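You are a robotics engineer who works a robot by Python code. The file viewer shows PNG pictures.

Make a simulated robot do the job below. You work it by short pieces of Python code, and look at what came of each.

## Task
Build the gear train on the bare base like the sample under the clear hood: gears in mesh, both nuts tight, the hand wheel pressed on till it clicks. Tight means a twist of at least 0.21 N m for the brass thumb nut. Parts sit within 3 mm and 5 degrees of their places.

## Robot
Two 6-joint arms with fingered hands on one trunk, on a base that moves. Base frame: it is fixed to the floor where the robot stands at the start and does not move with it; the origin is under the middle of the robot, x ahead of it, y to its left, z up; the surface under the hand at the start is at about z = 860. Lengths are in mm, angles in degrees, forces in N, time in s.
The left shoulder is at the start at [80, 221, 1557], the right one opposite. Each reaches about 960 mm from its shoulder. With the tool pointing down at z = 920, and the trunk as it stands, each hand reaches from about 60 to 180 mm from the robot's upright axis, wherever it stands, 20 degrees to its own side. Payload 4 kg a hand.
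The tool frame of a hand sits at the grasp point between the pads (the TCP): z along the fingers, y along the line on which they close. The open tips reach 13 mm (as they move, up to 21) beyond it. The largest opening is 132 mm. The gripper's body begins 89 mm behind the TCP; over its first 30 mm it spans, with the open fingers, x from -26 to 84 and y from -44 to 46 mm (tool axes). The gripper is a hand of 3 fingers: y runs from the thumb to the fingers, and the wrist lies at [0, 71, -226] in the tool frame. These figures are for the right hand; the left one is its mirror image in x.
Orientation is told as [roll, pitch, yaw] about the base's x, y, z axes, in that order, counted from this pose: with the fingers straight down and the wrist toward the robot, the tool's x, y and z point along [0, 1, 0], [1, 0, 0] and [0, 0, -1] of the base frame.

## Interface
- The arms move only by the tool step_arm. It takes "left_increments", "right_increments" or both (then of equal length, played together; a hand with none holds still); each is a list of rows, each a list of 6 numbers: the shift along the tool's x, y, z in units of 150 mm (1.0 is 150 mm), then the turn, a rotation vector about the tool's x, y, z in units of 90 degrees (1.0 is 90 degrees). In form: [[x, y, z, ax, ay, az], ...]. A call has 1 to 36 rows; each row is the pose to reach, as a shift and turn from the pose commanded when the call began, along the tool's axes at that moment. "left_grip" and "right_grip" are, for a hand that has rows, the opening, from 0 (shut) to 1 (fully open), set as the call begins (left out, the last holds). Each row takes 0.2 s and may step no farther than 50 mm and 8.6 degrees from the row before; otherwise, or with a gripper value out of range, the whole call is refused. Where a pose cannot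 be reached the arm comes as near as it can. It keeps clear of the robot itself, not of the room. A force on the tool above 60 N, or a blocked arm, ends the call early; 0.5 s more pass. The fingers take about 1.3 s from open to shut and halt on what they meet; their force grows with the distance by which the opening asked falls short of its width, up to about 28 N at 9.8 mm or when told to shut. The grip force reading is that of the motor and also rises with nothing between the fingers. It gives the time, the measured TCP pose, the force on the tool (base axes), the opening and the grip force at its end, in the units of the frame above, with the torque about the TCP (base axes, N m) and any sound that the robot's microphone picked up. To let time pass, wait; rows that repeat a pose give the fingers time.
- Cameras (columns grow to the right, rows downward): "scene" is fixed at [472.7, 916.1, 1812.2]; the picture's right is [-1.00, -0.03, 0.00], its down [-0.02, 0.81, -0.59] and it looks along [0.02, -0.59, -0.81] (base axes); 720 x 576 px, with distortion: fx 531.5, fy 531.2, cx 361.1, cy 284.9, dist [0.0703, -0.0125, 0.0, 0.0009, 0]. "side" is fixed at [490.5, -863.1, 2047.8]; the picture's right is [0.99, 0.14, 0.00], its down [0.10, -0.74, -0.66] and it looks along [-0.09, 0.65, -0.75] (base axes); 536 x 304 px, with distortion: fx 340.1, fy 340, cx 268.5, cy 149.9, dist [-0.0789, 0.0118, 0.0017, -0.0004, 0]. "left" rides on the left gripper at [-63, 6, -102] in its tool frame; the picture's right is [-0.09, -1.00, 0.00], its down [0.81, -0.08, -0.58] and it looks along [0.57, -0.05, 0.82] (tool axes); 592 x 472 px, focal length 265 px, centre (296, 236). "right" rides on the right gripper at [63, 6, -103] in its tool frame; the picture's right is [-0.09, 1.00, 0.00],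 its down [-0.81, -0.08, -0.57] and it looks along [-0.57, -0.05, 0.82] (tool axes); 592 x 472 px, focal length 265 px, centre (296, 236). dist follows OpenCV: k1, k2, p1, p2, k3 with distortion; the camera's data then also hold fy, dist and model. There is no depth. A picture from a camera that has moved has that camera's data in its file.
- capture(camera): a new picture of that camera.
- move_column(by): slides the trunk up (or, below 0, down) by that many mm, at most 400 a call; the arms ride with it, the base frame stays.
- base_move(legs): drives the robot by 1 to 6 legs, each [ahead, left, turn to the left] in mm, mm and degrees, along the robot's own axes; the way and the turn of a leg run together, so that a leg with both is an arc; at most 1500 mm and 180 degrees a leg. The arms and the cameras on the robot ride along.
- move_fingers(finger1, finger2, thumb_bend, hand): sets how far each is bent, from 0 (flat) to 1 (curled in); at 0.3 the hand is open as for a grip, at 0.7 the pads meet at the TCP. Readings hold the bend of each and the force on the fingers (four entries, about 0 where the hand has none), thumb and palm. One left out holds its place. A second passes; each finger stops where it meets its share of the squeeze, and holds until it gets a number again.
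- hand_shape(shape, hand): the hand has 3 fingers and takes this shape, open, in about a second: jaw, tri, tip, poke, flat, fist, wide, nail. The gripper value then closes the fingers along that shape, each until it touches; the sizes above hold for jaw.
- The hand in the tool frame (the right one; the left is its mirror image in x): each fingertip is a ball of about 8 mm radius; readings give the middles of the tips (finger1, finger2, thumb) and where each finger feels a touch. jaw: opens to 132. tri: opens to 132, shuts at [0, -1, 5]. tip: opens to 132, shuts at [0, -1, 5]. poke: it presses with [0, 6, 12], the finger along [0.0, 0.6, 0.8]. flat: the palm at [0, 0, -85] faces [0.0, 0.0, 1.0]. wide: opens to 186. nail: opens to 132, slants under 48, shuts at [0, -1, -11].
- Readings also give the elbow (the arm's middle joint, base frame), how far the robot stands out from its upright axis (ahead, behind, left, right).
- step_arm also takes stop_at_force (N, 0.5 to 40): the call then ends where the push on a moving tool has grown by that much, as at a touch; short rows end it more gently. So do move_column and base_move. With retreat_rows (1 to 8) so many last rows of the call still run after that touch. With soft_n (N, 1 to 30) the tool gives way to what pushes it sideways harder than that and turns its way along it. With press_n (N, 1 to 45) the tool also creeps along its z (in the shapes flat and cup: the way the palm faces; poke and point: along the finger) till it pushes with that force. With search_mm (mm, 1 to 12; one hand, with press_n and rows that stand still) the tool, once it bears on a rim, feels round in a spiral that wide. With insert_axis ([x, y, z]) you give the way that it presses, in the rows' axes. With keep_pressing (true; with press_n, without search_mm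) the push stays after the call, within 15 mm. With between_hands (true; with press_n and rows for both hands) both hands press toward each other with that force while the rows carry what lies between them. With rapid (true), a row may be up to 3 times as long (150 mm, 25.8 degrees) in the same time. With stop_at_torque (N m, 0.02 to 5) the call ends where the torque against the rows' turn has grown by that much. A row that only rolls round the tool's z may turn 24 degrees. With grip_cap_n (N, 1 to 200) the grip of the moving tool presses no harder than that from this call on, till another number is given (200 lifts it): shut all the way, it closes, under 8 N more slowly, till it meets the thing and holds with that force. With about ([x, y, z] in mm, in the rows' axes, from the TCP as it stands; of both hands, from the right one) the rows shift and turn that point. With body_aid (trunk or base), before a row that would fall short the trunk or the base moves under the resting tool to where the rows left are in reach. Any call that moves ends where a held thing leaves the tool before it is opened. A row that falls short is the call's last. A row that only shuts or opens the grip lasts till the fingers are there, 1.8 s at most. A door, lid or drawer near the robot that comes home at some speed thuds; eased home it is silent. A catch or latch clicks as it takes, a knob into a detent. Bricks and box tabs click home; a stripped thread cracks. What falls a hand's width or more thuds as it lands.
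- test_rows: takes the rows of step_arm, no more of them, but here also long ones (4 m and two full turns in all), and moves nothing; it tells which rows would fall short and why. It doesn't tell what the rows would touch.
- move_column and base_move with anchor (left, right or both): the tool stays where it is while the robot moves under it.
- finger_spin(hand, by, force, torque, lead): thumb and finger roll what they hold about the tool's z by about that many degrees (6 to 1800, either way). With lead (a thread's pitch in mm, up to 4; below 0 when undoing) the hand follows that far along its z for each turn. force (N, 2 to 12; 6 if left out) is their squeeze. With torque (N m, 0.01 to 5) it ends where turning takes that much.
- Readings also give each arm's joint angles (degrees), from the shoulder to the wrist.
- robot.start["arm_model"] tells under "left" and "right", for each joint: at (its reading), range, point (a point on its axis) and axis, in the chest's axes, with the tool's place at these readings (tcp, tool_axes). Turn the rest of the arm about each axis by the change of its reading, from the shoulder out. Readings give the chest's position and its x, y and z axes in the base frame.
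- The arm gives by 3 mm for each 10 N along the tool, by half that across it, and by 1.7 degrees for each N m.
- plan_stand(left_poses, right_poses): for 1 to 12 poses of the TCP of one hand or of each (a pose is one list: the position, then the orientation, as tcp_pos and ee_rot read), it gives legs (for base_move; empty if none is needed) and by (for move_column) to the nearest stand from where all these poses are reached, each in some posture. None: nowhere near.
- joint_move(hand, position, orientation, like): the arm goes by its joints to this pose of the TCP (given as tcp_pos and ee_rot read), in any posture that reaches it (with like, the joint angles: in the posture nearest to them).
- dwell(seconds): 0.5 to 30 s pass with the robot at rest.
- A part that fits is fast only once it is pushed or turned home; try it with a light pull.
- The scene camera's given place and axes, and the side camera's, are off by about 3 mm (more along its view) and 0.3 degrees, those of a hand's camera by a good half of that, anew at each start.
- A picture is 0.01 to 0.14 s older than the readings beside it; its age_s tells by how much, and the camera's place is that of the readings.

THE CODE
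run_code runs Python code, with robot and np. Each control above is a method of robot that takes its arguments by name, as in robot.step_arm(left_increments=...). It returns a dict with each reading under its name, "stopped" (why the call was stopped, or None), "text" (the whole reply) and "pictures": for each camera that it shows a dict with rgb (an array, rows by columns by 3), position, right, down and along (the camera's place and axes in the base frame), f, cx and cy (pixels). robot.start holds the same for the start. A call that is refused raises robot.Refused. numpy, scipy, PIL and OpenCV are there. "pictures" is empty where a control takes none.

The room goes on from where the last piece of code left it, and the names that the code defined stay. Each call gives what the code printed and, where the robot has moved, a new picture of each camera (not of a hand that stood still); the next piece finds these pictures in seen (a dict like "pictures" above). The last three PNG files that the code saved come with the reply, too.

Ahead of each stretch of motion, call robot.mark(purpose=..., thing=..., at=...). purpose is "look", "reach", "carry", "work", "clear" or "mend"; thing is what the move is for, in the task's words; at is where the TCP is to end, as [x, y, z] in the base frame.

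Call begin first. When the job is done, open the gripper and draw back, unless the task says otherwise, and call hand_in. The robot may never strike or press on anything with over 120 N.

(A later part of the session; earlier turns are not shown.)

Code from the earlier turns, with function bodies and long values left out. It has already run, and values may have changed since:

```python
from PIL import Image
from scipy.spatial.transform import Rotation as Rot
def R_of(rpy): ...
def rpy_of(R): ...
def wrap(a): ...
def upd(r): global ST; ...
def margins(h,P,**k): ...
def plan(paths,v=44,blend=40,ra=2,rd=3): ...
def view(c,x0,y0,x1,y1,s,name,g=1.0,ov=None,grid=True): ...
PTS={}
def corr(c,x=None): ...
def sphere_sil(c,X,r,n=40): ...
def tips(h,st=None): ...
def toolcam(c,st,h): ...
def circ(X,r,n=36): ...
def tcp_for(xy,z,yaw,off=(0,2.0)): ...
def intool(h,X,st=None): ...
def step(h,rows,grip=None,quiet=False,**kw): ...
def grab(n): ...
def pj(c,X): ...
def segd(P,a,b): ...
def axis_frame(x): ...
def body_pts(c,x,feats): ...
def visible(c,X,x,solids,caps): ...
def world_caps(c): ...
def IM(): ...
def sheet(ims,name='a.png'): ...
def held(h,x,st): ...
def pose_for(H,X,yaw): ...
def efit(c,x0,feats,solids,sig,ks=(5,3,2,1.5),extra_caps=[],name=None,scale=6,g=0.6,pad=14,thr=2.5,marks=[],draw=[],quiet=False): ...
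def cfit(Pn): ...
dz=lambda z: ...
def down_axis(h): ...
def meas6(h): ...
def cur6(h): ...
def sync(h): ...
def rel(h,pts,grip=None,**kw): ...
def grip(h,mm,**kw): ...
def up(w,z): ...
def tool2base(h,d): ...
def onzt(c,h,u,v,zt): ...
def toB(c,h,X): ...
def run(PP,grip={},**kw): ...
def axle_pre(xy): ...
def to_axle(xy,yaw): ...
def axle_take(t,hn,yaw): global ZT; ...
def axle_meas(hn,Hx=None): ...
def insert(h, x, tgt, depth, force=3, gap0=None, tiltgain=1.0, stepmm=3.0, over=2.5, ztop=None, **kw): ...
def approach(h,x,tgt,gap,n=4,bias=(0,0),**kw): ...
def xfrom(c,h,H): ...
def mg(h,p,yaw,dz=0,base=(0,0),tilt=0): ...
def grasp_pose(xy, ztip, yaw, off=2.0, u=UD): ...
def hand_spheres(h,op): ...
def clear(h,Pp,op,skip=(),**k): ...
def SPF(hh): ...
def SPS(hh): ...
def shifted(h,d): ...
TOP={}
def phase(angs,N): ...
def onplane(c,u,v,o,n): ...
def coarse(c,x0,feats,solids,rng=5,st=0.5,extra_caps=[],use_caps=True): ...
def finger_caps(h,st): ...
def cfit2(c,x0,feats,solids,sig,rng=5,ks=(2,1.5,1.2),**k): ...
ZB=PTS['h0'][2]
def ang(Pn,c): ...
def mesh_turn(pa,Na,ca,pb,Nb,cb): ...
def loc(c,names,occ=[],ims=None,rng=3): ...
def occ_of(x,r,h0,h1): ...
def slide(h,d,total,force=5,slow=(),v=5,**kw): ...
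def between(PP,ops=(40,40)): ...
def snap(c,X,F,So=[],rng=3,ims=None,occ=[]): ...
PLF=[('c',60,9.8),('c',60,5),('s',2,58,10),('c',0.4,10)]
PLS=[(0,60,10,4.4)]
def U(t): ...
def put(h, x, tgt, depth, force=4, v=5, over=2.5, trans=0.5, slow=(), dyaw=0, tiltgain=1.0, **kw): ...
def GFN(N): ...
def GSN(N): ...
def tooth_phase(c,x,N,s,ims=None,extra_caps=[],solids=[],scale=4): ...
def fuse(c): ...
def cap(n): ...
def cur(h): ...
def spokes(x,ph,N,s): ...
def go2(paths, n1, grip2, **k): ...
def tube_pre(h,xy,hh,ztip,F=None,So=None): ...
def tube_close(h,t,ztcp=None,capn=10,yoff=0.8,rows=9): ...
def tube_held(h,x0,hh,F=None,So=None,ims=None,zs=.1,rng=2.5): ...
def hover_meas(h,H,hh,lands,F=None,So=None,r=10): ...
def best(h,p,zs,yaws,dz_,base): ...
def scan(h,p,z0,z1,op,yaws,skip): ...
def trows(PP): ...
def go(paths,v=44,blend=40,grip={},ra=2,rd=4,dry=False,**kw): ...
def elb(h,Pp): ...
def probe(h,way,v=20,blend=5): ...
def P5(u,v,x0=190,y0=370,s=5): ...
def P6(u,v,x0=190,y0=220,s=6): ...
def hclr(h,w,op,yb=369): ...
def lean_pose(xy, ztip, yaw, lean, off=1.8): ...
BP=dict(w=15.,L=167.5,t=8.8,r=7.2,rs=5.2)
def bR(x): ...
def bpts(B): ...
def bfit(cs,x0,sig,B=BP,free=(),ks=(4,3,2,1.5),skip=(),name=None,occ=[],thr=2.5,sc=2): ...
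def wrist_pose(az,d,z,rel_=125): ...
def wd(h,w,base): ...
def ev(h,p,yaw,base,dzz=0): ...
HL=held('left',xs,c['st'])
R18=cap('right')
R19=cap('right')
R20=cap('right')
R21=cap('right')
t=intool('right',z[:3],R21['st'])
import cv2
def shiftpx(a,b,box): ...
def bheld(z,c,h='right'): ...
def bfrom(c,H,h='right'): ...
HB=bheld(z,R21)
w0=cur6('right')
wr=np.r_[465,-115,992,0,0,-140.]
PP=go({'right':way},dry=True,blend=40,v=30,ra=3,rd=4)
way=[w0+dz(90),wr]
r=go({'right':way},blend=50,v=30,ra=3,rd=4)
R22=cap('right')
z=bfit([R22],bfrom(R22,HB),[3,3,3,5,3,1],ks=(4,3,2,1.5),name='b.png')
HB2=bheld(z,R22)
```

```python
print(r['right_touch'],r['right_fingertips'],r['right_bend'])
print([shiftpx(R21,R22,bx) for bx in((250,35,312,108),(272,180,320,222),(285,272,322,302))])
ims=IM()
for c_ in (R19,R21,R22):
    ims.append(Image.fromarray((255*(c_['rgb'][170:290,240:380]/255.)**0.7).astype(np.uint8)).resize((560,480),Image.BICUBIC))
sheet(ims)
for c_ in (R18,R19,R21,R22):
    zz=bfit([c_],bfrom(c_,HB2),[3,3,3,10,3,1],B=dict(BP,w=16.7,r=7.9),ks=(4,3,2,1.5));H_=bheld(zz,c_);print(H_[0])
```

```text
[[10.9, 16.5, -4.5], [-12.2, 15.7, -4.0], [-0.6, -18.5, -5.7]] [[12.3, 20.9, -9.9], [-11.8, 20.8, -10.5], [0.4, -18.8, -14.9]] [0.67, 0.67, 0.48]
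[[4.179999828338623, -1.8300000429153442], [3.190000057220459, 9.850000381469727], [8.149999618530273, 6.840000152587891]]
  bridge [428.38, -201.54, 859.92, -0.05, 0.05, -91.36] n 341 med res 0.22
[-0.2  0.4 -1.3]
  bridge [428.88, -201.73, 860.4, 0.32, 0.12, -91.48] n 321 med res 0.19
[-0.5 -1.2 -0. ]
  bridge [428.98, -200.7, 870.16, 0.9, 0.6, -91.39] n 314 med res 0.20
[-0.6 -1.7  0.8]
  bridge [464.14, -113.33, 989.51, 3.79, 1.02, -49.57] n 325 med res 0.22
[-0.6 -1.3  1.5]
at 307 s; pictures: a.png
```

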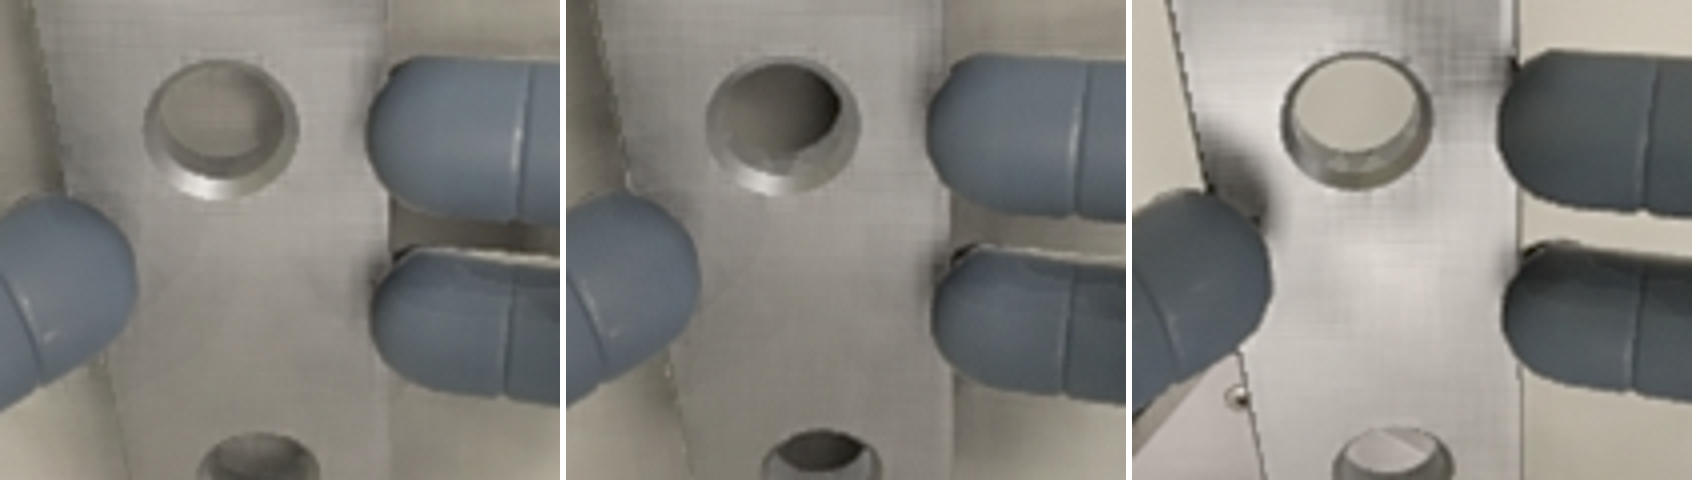

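```python
BP.update(w=16.7,r=7.9);HB=H_
for k in np.linspace(0,1,6):
    b=np.array([117.4,199])*(1-k)+k*np.array([38,-90]);print(b,[ev('right',[464,-115,991],y,b) for y in(-140,-132)])
```

```text
[117.4 199. ] [(26, (253, -33)), (21, (263, -33))]
[101.5 141.2] [(25, (241, -19)), (26, (250, -20))]
[85.6 83.4] [(25, (245, -5)), (26, (252, -6))]
[69.8 25.6] [(26, (262, 7)), (28, (268, 5))]
[ 53.9 -32.2] [(15, (290, 18)), (25, (295, 16))]
[ 38. -90.] [(6, (328, 27)), (16, (331, 25))]
at 307 s; pictures: none, as the robot has not moved
```

```python
robot.mark(purpose='carry',thing='grey spacer',at=[381,251,1012])
r=upd(robot.base_move(legs=[[-80,-289,0]],anchor='right'));print(r['text'])
sync('left');sync('right')
R23=cap('right');z=bfit([R23],bfrom(R23,HB),[3,3,3,5,3,1],ks=(4,3,2,1.5));HB2=bheld(z,R23);print(HB[0],HB2[0],np.degrees(Rot.from_matrix(HB2[1]@HB[1].T).as_rotvec()))
c,xs,HL,off=hover_meas('left',HL,36,['h0','h2','h3','studL'])
```

```text
time_s: 313.4
left_tcp_pos: [383.1, 253.0, 1011.1]
left_ee_rot: [-0.2, 0.1, 164.8]
left_contact_force: [-1.0, -0.1, 0.4]
left_ft_torque: [0.01, 0.0, 0.01]
left_grip_width: 12.6
left_grasp_force: 9.3
left_shape: tip
left_bend: [0.66, 0.66, 0.67]
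left_finger forces: [4.3, 4.4, 0.0, 0.1, 7.2, 0.1]
left_fingertips: [[-12.2, 14.1, 5.1], [13.0, 13.2, 3.8], [0.4, -12.5, 4.1]]
left_touch: [[-6.3, 11.5, 4.9], [7.0, 10.1, 5.1], [-0.3, -6.5, 2.6]]
left_joint angles: [35.4, -21.3, 0.0, 125.0, 30.6, -77.4, 129.7]
left_elbow: [32.2, 75.9, 1194.8]
right_tcp_pos: [466.2, -114.1, 990.7]
right_ee_rot: [0.1, 0.3, -139.7]
right_contact_force: [-0.5, 0.8, -2.4]
right_ft_torque: [-0.03, -0.02, -0.01]
right_grip_width: 25.6
right_grasp_force: 23.9
right_shape: nail
right_bend: [0.67, 0.67, 0.48]
right_finger forces: [8.1, 10.2, 0.0, 0.0, 17.9, 0.1]
right_fingertips: [[12.3, 20.9, -9.9], [-13.0, 21.6, -10.2], [0.4, -18.8, -14.9]]
right_touch: [[12.6, 16.2, -3.1], [-11.5, 16.3, -2.5], [-0.4, -17.9, -4.5]]
right_joint angles: [-27.3, -7.7, 0.0, 110.2, 9.2, -63.2, 165.7]
right_elbow: [103.0, -317.5, 1181.1]
trunk travel left (down, up): [-809.0, 31.0]
robot x, y, heading: [34.7, -92.7, -0.1]
stands out: [495.0, 290.0, 432.0, 317.0]
chest position: [39.8, -87.9, 1555.8]
chest axes: [[1.0, -0.0001, -0.0014], [0.0001, 1.0, 0.0], [0.0014, 0.0, 1.0]]
  bridge [466.31, -112.44, 989.08, 3.75, 0.81, -49.57] n 327 med res 0.16
[-0.6 -1.3  1.5] [-0.5 -1.1  1.7] [-0.4  0.   0.1]
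  fit [378.19, 255.71, 979.49, 0.6, -3.32] n 114 med res px 0.39
held [-1.   5.  32.7] [0.05, -0.027, -0.998]
   h0 [2.38, 3.2]
   h2 [-0.83, -0.77]
   h3 [-1.54, 0.03]
   studL [1.43, -2.89]
at 313 s; pictures: scene, left, side, a.png
```

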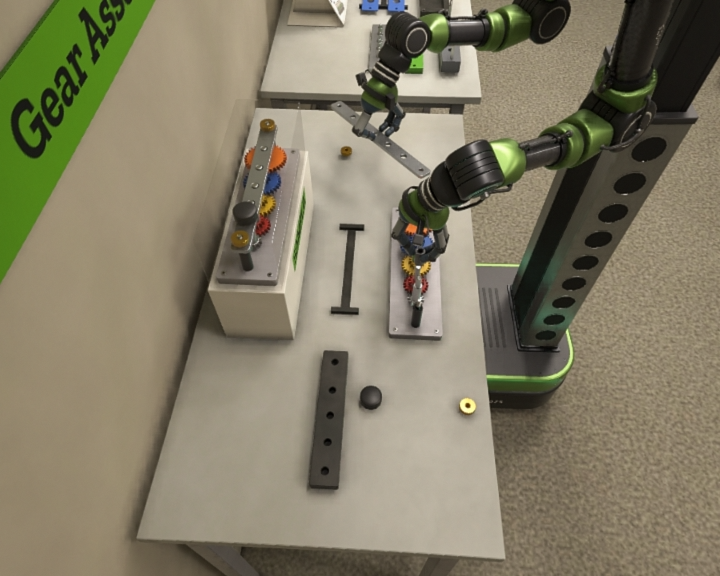

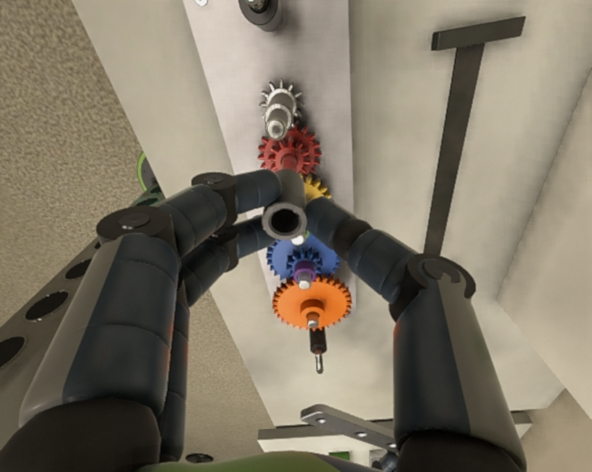

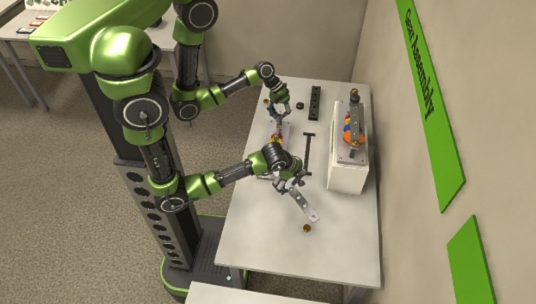

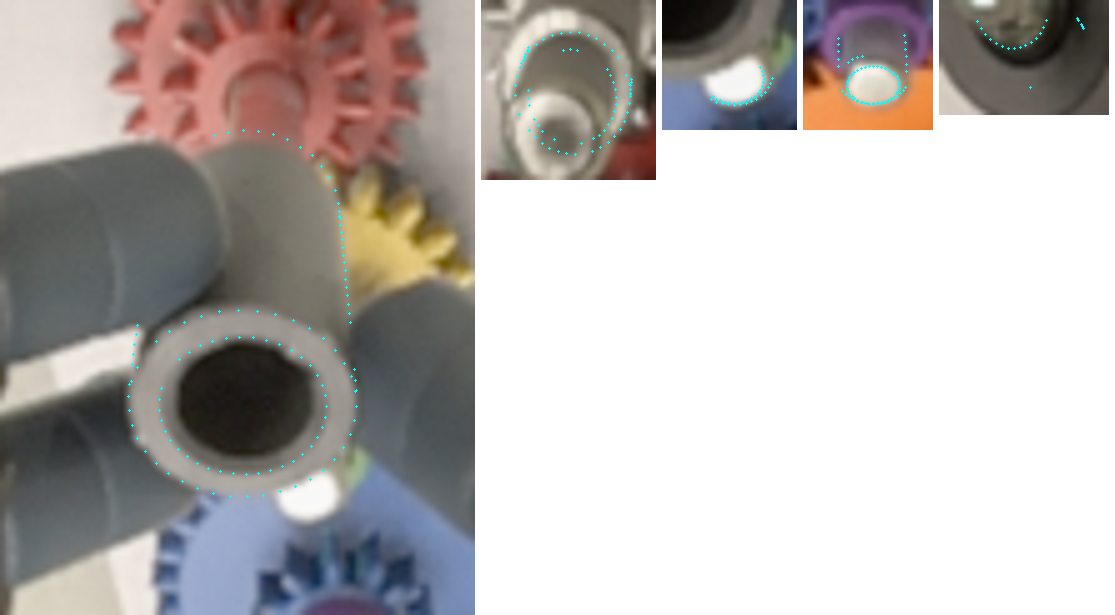

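```python
Hm=(HL[0]+[0.3,0,0],(lambda u:u/np.linalg.norm(u))(np.array([0.04,-0.025,-1])))
wh=pose_for(Hm,[375.6,241.5,957.5],167);print(wh)
way=[np.r_[wh[:2],1003,wh[3:]],wh]
r=go({'left':way},blend=10,v=15,ra=1,rd=2)
c,xs,HL,off=hover_meas('left',Hm,36,['h2','h3','h4'])
xf=cfit2(c,np.r_[376,241.8,902.5,0,0],[('c',0,7.1),('c',0,11.45,48),('s',3,25,6)],[(0.4,46,6.0)],[3,3,.02,.02,.02],rng=2,extra_caps=occ_of(xs,10,0,36),name='f.png',scale=6,pad=20,g=0.9)
```

```text
[379.8 241.2 990.3   2.3   1.4 167. ]
left 3 margins [21, 23, 24]
test: every row is in reach
left fingertips at the last pose, as now bent (base frame): [[369.0, 256.0, 986.0], [363.0, 232.0, 988.0], [392.0, 238.0, 988.0]]
t 315.0 stopped: None | sound: None
left [380.7, 239.9, 992.0] [2.3, 1.5, 167.0] F [-0.3, 0.5, 0.9] T [0.0, 0.02, 0.03] w 12.6 g 9.4 ff [4.4, 4.4, 0.0, 0.1, 7.2, 0.1]
  err [ 0.9 -1.3  1.7  0.   0.1 -0. ] tips [[-12.2, 14.1, 5.1], [13.0, 13.2, 3.8], [0.4, -12.5, 4.1]] meanF None
  fit [376.28, 240.81, 959.25, -0.63, -0.18] n 117 med res px 0.37
held [-0.8  4.5 32.7] [0.046, -0.015, -0.999]
   h2 [0.27, -1.71]
   h3 [0.2, -2.02]
   h4 [1.4, -3.11]
  fit [377.52, 240.9, 902.5, -0.0, 0.0] n 88 med res px 0.27
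at 315 s; pictures: scene, left, side, a.png, f.png
```

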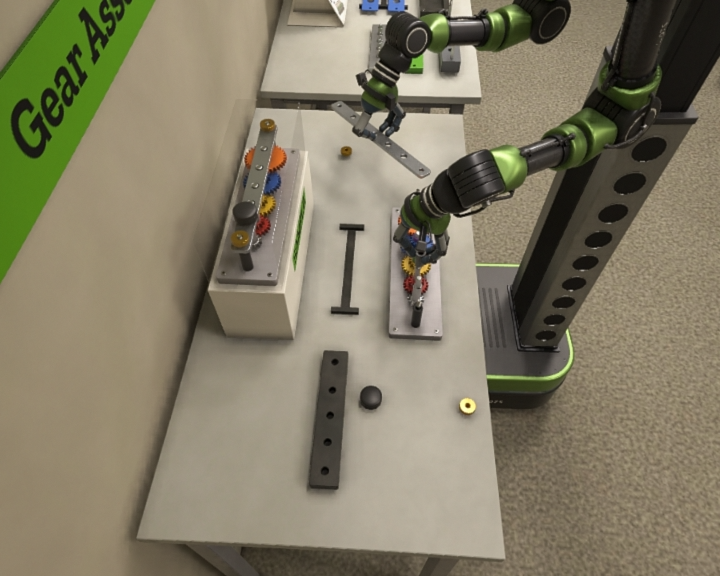

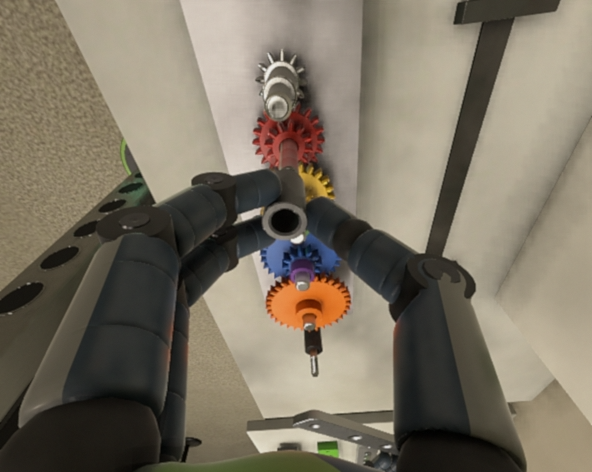

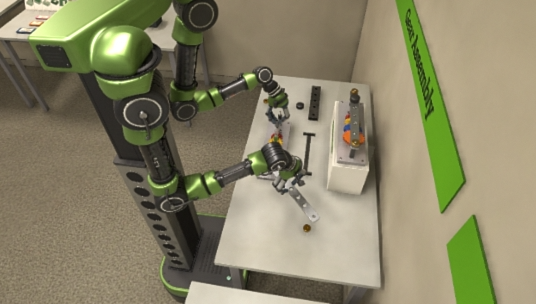

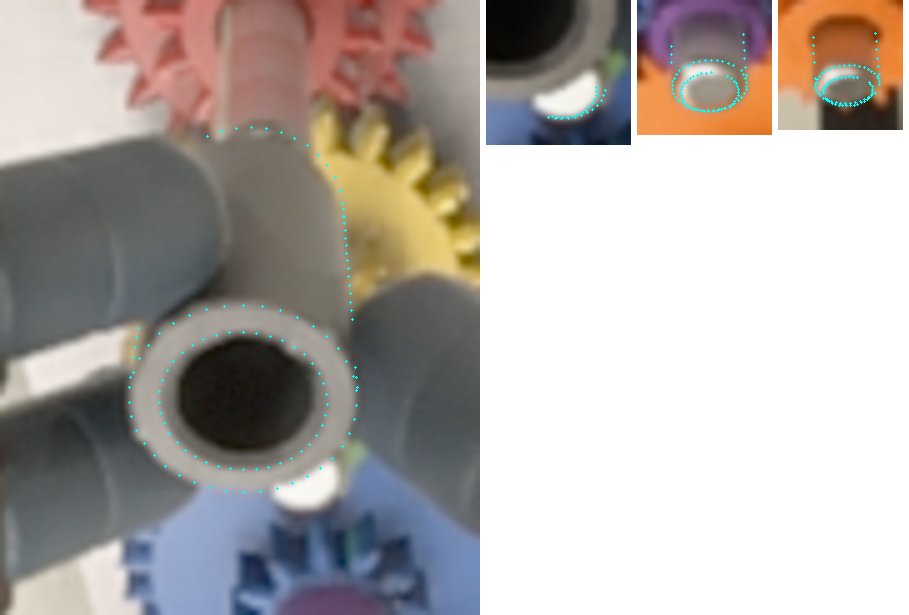

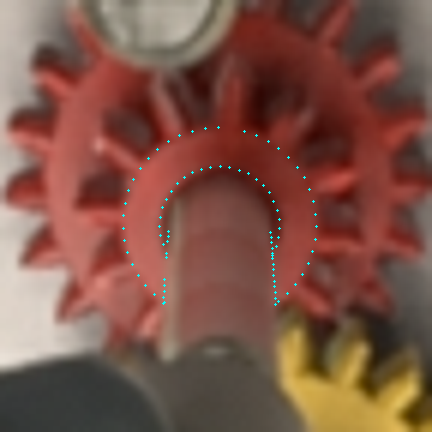

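```python
robot.mark(purpose='carry',thing='grey spacer',at=[381,241,935])
r=put('left',xs,np.array([377.1,240.7,948.5]),46,force=4,trans=0.3,tiltgain=0.7,over=1.0)
c=cap('left');L43=c;print(xfrom(c,'left',HL))
```

```text
shift [ 1.  -0.1  0.3  0.2 -0.4  0. ] gap 10.8 expect z 934.5 16
t 318.5 stopped: None | sound: None
left [380.3, 241.2, 934.5] [2.6, 0.9, 167.0] F [1.1, -0.4, 0.5] T [0.03, -0.01, -0.01] w 12.5 g 8.8 ff [4.7, 4.7, 0.0, 0.0, 7.4, 0.0]
  err [-0.9  0.6  1.   0.1 -0.2 -0. ] tips [[-12.2, 14.1, 5.1], [12.2, 14.3, 4.6], [0.4, -12.5, 4.1]] meanF None
[376.  241.5 901.5  -0.   -0.1]
at 319 s; pictures: scene, left, side
```

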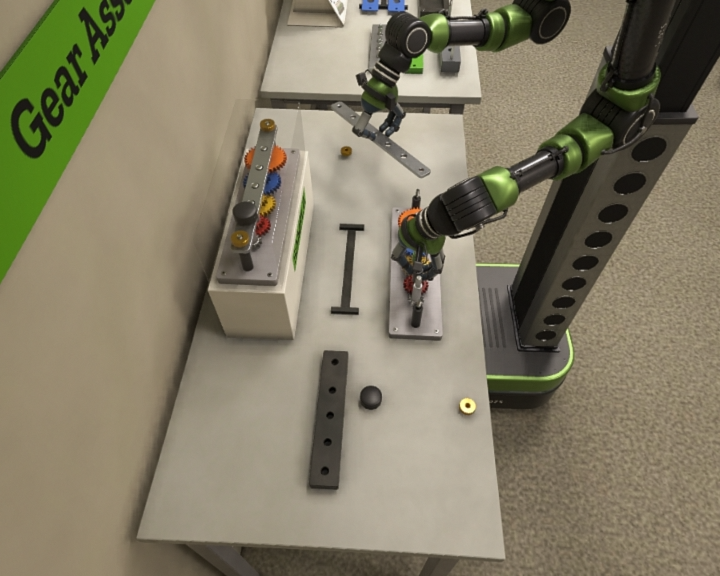

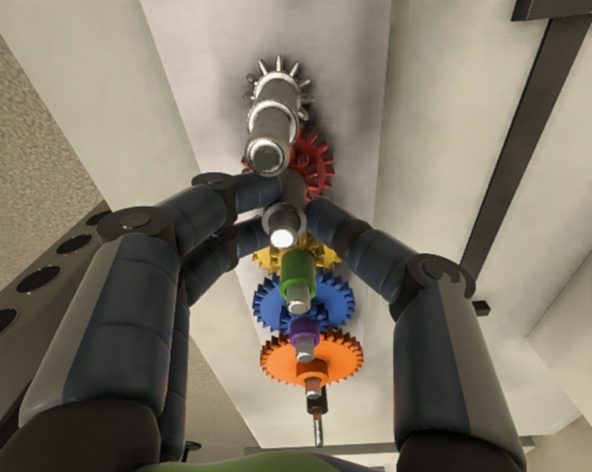

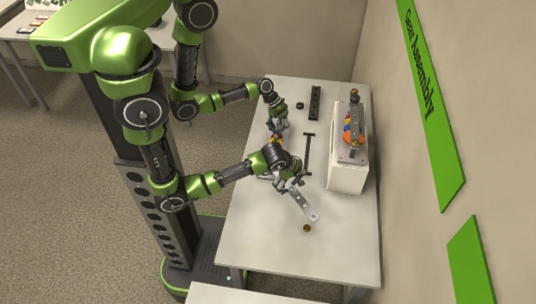

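```python
cc=corr(c);ov=[]
t_=np.linspace(0,2*np.pi,40);ring=lambda p,r:np.c_[p[0]+r*np.cos(t_),p[1]+r*np.sin(t_),0*t_+p[2]]
off=loc(c,['h1','h2','h3','h4'],[],None)
for n,rr in (('h0',9),('h1',10),('h2',10),('h3',10),('h4',13)):
    p=np.r_[TOP[n][:2]+off,938.5];ov.append(ring(p,rr))
ov.append(ring(np.r_[PTS['studR top'][:2]+off,938.5],10))
view(cc,225,45,375,250,5,'v1.png',0.8,ov);view(cc,240,230,375,460,4,'v2.png',0.8,ov)
view(cc,235,90,315,190,9,'v3.png',1.2)
def bpose(H,centre,head=88.85):
    R=bR([0,0,0,0,0,head])@H[1].T;r=rpy_of(R);r[2]=-1+wrap(r[2]+1);return np.r_[np.array(centre)-R@H[0],r]
HB=HB2
cB=(PTS['studL top'][:2]+PTS['studR top'][:2])/2;hB=np.degrees(np.arctan2(*(PTS['studL top']-PTS['studR top'])[1::-1]));print(cB,hB)
wb=bpose(HB,np.r_[cB,974],hB);print(wb)
wayR=[np.r_[425,-20,989,0,-1,-88],np.r_[392,110,984,0,-2,-35],np.r_[wb[:2],980,wb[3:]],wb]
wayR[0][3:5]=wb[3:5]*0.3;wayR[1][3:5]=wb[3:5]*0.7
w0=cur6('left');wl=np.r_[335,460,975,0,0,170.]
wayL=[np.r_[w0[:2],998,1,0,167],np.r_[350,380,998,0,0,169],wl]
PL=go({'left':wayL},dry=True,blend=15);clear('left',PL['left'],28,skip=('h1',))
print(margins('right',plan({'right':wayR},30,40,3,5)['right']),margins('right',[up(wb,938)]))
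```

```text
h1 [-1.14, -0.4]
   h2 [0.38, -1.84]
   h3 [-0.25, -2.77]
   h4 [0.44, -3.79]
[375.4 183.9] 88.69454982585478
[376.4 184.4 975.8   0.9  -3.5  -1.4]
left 10 margins [31, 26, 23, 26, 29, 27, 26, 25, 25, 25]
test: every row is in reach
left fingertips at the last pose, as now bent (base frame): [[323.0, 474.0, 970.0], [319.0, 451.0, 970.0], [347.0, 458.0, 971.0]]
left clearance {'h0': 14.7, 'studL': 22.0, 'h0s': 13.4}
[7, 10, 13, 17, 22, 26, 30, 34, 38, 38, 36, 34, 32, 30, 28, 26, 25, 23, 21, 19, 18, 16, 15, 13, 12, 11, 10, 10, 10, 10, 10] [18]
at 319 s; pictures: scene, side, v1.png, v2.png, v3.png
```

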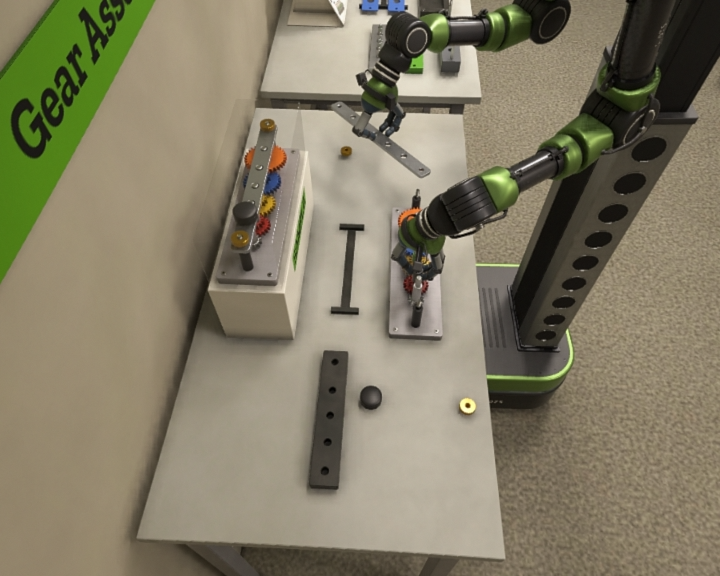

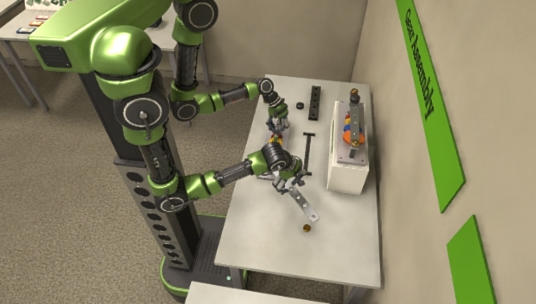

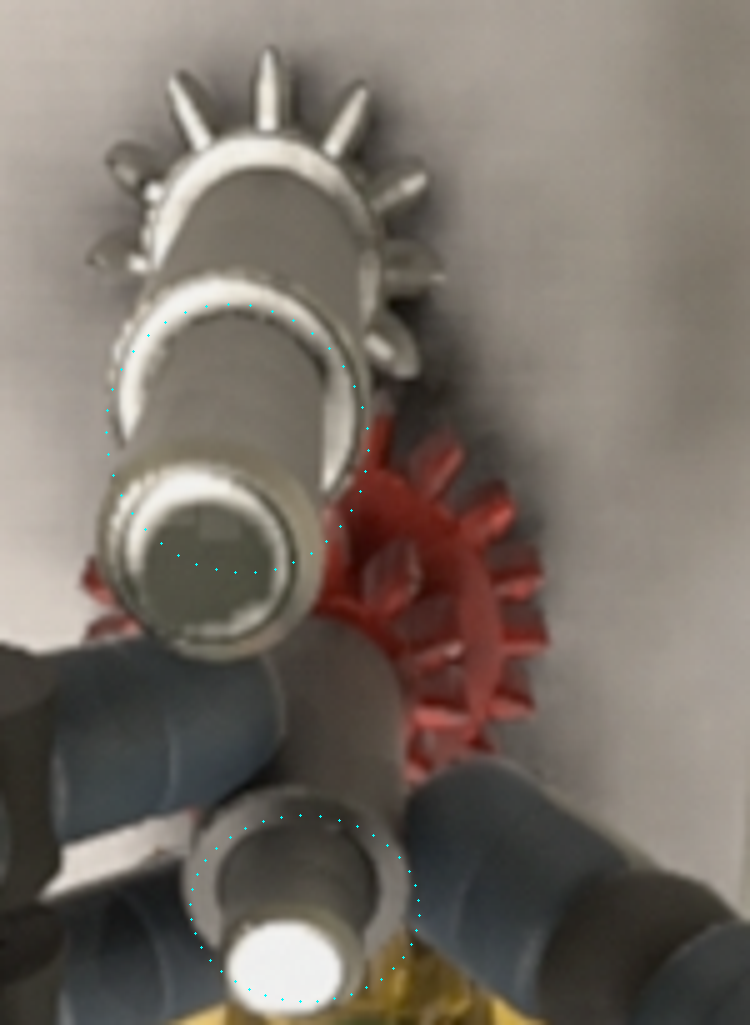

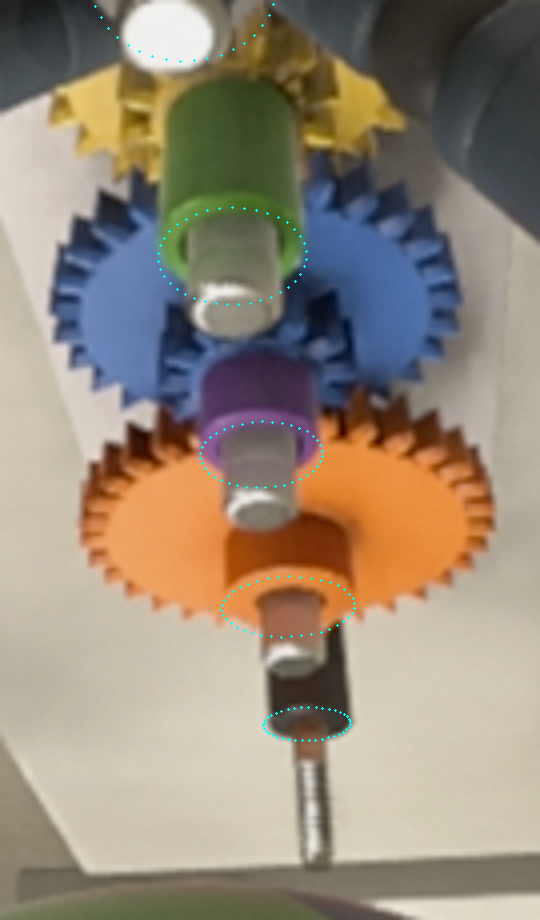

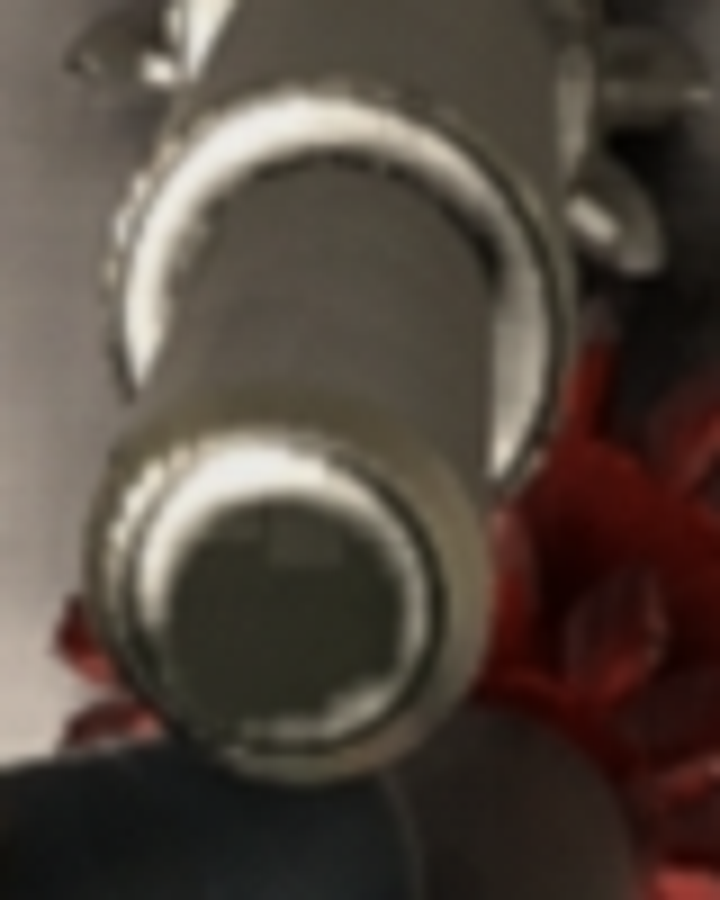

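```python
robot.mark(purpose='clear',thing='grey spacer',at=wl[:3].tolist())
r=rel('left',[[0,0,1],[0,0,1]],28)
PL=plan({'left':wayL},44,15,2,4)['left'];PR=plan({'right':wayR},33,40,3,5)['right']
PL=list(PL)+[PL[-1]]*(len(PR)-len(PL))
PP={'left':PL,'right':list(PR)};tt=trows(PP);print(len(PR),tt[:200])
for i,(a_,w) in enumerate(zip(PL,PR)):
    if i%2==0:
        R=R_of(w[3:]);e1=w[:3]+R@[169,0,2];e2=w[:3]-R@[169,0,-2];print(np.round(a_[:3]),np.round(w[[0,1,2,5]]),np.round(e1),np.round(e2))
if 'short' not in tt:
    robot.mark(purpose='carry',thing='bridge',at=[wb[0],wb[1],940])
    r=run(PP);print(r['right_touch'])
    R24=cap('right');L44=cap('left')
```

```text
t 319.9 stopped: None | sound: None
left [380.8, 240.0, 935.9] [2.6, 0.9, 167.0] F [0.1, 0.2, -0.2] T [-0.01, 0.0, -0.01] w 28.7 g 0.0 ff [0.1, 0.0, 0.0, 0.0, 0.0, 0.1]
  err [-0.  -0.8  1.   0.1 -0.1 -0. ] tips [[-11.4, 21.8, 4.9], [12.9, 21.1, 4.9], [-0.3, -22.5, 3.6]] meanF None
29 every row is in reach
left fingertips at the last pose, as now bent (base frame): [[315.0, 476.0, 970.0], [311.0, 452.0, 970.0], [357.0, 456.0, 971.0]]
right fingertips at the last pose, as now bent (
[381. 241. 949.] [ 465. -112.  991. -138.] [ 577. -238.  989.] [353.  15. 988.]
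[376. 264. 998.] [ 460.  -99.  990. -131.] [ 586. -211.  989.] [333.  13. 988.]
[358. 344. 998.] [ 451.  -79.  990. -120.] [ 597. -164.  988.] [305.   6. 988.]
[344. 414. 988.] [ 442.  -59.  990. -109.] [ 601. -114.  988.] [282.  -3. 988.]
[336. 452. 977.] [433. -39. 989. -98.] [600. -63. 987.] [266. -15. 987.]
[335. 460. 975.] [425. -17. 989. -87.] [593.  -9. 987.] [256. -26. 987.]
[335. 460. 975.] [418.   9. 988. -76.] [582.  50. 986.] [254. -31. 986.]
[335. 460. 975.] [411.  37. 987. -65.] [564. 108. 985.] [258. -35. 985.]
[335. 460. 975.] [404.  64. 986. -54.] [540. 163. 984.] [267. -36. 984.]
[335. 460. 975.] [397.  91. 985. -43.] [512. 215. 983.] [282. -33. 983.]
[335. 460. 975.] [391. 117. 984. -32.] [479. 261. 982.] [302. -27. 981.]
[335. 460. 975.] [385. 142. 982. -21.] [445. 300. 981.] [326. -16. 979.]
[335. 460. 975.] [381. 164. 981. -11.] [411. 330. 981.] [350.  -2. 977.]
[335. 460. 975.] [378. 179. 980.  -4.] [390. 347. 980.] [366.  10. 975.]
[335. 460. 975.] [376. 184. 976.  -1.] [381. 353. 977.] [372.  16. 971.]
t 326.8 stopped: None | sound: None
left [335.7, 462.4, 974.2] [0.2, 0.3, 170.2] F [0.1, -0.2, 0.0] T [-0.01, 0.0, -0.04] w 28.7 g 0.0 ff [0.0, 0.0, 0.0, 0.1, 0.0, 0.1]
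right [376.1, 185.5, 975.8] [0.5, -3.4, -1.7] F [0.2, -0.1, -1.7] T [0.02, -0.01, 0.03] w 25.9 g 24.6 ff [9.1, 9.2, 0.0, 0.1, 18.0, 0.1]
  err [ 0.7  2.4 -0.8  0.2  0.3  0.2] tips [[-11.4, 21.8, 4.9], [12.9, 21.1, 4.9], [-0.3, -22.5, 3.6]] meanF None
  err [-0.3  1.1  0.  -0.4  0.1 -0.3] tips [[11.5, 20.0, -10.1], [-11.7, 20.9, -11.1], [-0.5, -20.4, -14.0]] meanF None
[[12.0, 15.6, -2.8], [-11.9, 16.2, -3.6], [-0.6, -18.2, -4.5]]
at 327 s; pictures: scene, right, left, side
```

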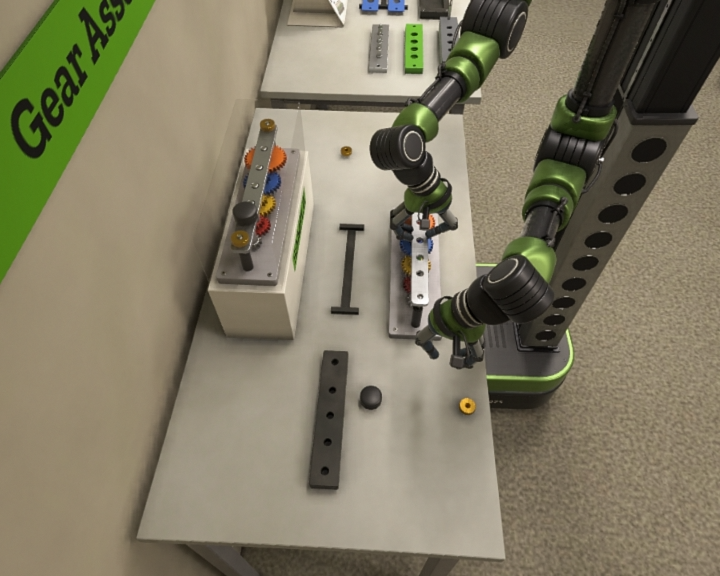

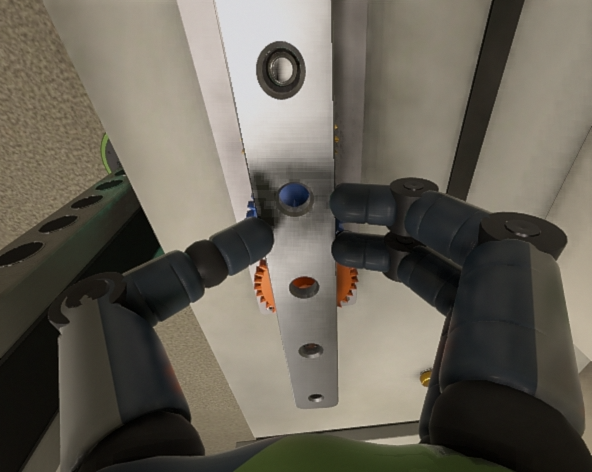

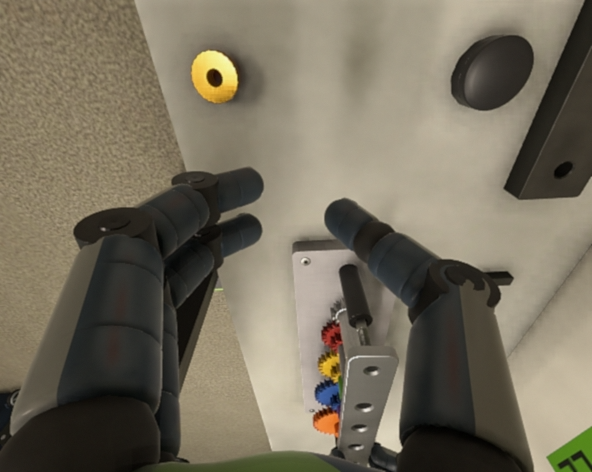

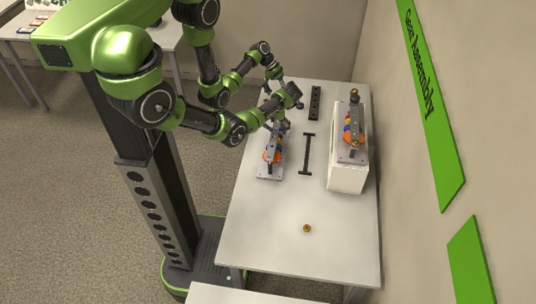

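```python
zR=bfit([R24],bfrom(R24,HB),[3,3,3,5,3,1],ks=(4,3,2,1.5),name='b.png');HB2=bheld(zR,R24);print(HB[0],HB2[0],np.degrees(Rot.from_matrix(HB2[1]@HB[1].T).as_rotvec()))
zL=bfit([L44],zR,[3,3,1,2,.3,.5],ks=(4,3,2,1.5),name='bl.png',sc=6)
def bocc(z):
    R=bR(z);return [(z[:3]+R@[-165,t,4.4],z[:3]+R@[165,t,4.4],5.5) for t in(-12.3,-6,0,6,12.3)]
ims=IM()
xo=cfit2(R24,np.r_[373.5,91.7,914.5,0,0],[('c',12,36.5,128)],[(0,12,36.3,6.4)],[3,3,.02,.02,.02],rng=3,extra_caps=bocc(zR),name=ims,scale=5,pad=16)
x1=cfit2(R24,np.r_[TOP['h1'],0,0],[('c',0,4.6),('c',-1.4,6)],[(-20,-1.2,6)],[3,3,.02,.02,.02],rng=2,name=ims,scale=8,pad=20)
xp=cfit2(L44,np.r_[PTS['studL top'][:2],ZB,0,0],PLF,PLS,[3,3,.05,.05,.05],rng=3,extra_caps=bocc(zL),name=ims,scale=6,pad=16)
sheet(ims)
```

```text
bridge [374.81, 184.5, 973.6, -2.12, 1.2, 88.38] n 327 med res 0.24
[-0.5 -1.1  1.7] [-0.6 -1.5  2.1] [-2.2 -0.8 -0.1]
  bridge [374.54, 186.45, 974.38, -2.63, 1.07, 88.16] n 162 med res 0.23
  fit [374.04, 91.48, 914.5, -0.0, 0.0] n 47 med res px 0.34
  fit [376.75, 241.61, 948.48, -0.0, 0.0] n 68 med res px 0.45
  fit [380.78, 336.88, 878.48, 0.0, 0.0] n 127 med res px 0.28
at 327 s; pictures: b.png, bl.png, a.png
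```

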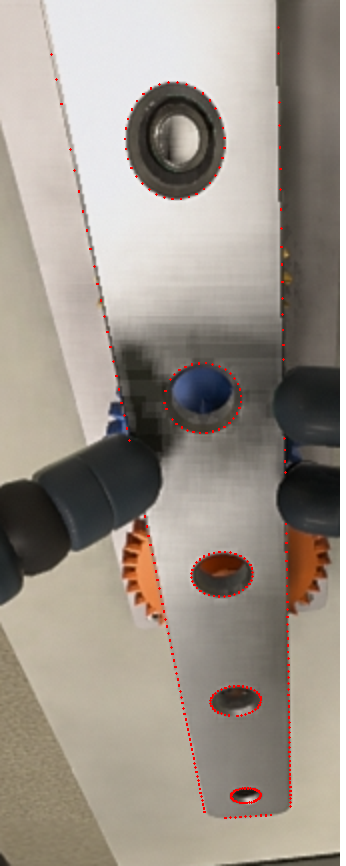

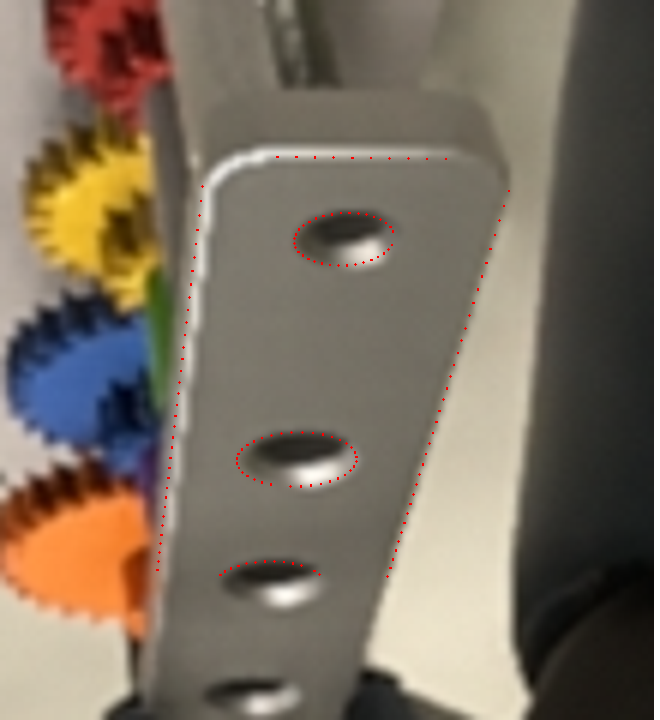

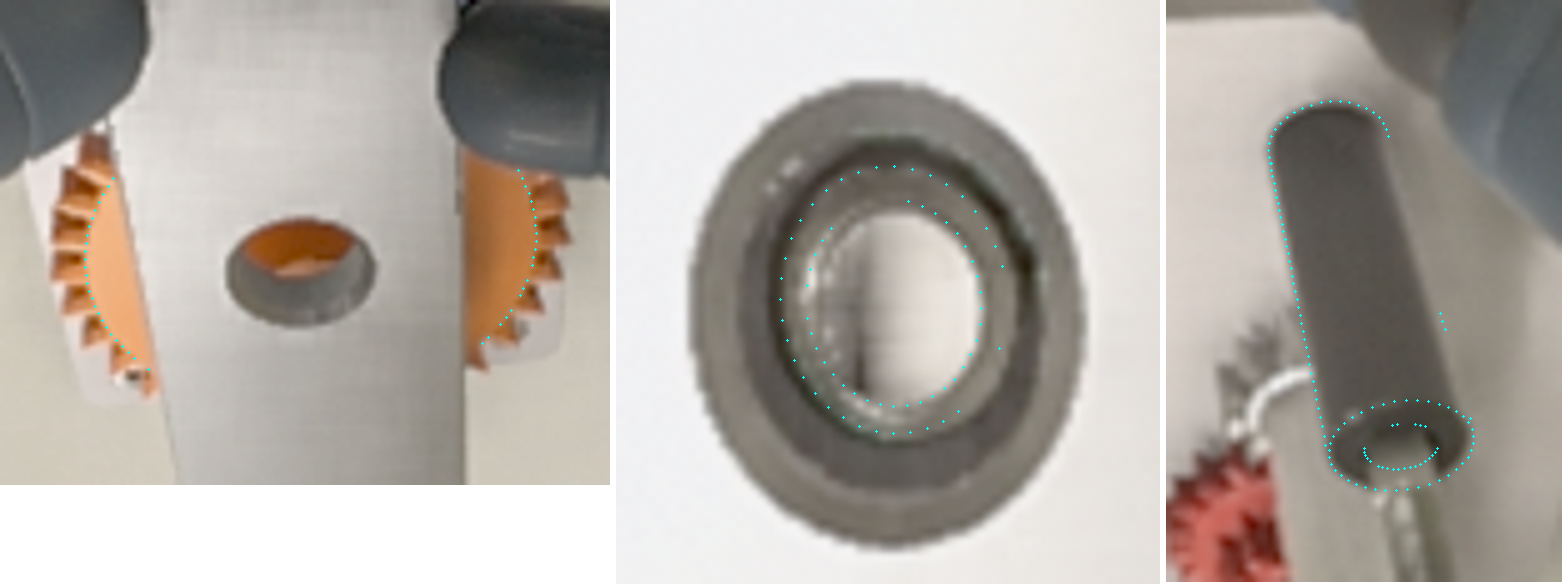

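```python
cc=corr(L44);ov=[]
for zz in (945,955,964.3): ov.append(ring(np.r_[PTS['studL top'][:2]+[1,0],zz],4))
ov.append(np.array([PTS['base screw3'],PTS['base screw4']]))
view(cc,325,290,405,385,11,'v1.png',0.8,ov)
view(cc,325,290,405,385,11,'v2.png',0.8)
view(cc,285,230,375,300,10,'v3.png',0.8,ov)
xs3=cfit2(L44,np.r_[PTS['base screw3'][:2],ZB,0,0],[('c',0,4.2)],[],[3,3,.02,.02,.02],rng=3)
```

```text
fit [340.86, 352.98, 878.48, 0.0, -0.0] n 30 med res px 0.31
at 327 s; pictures: v1.png, v2.png, v3.png
```

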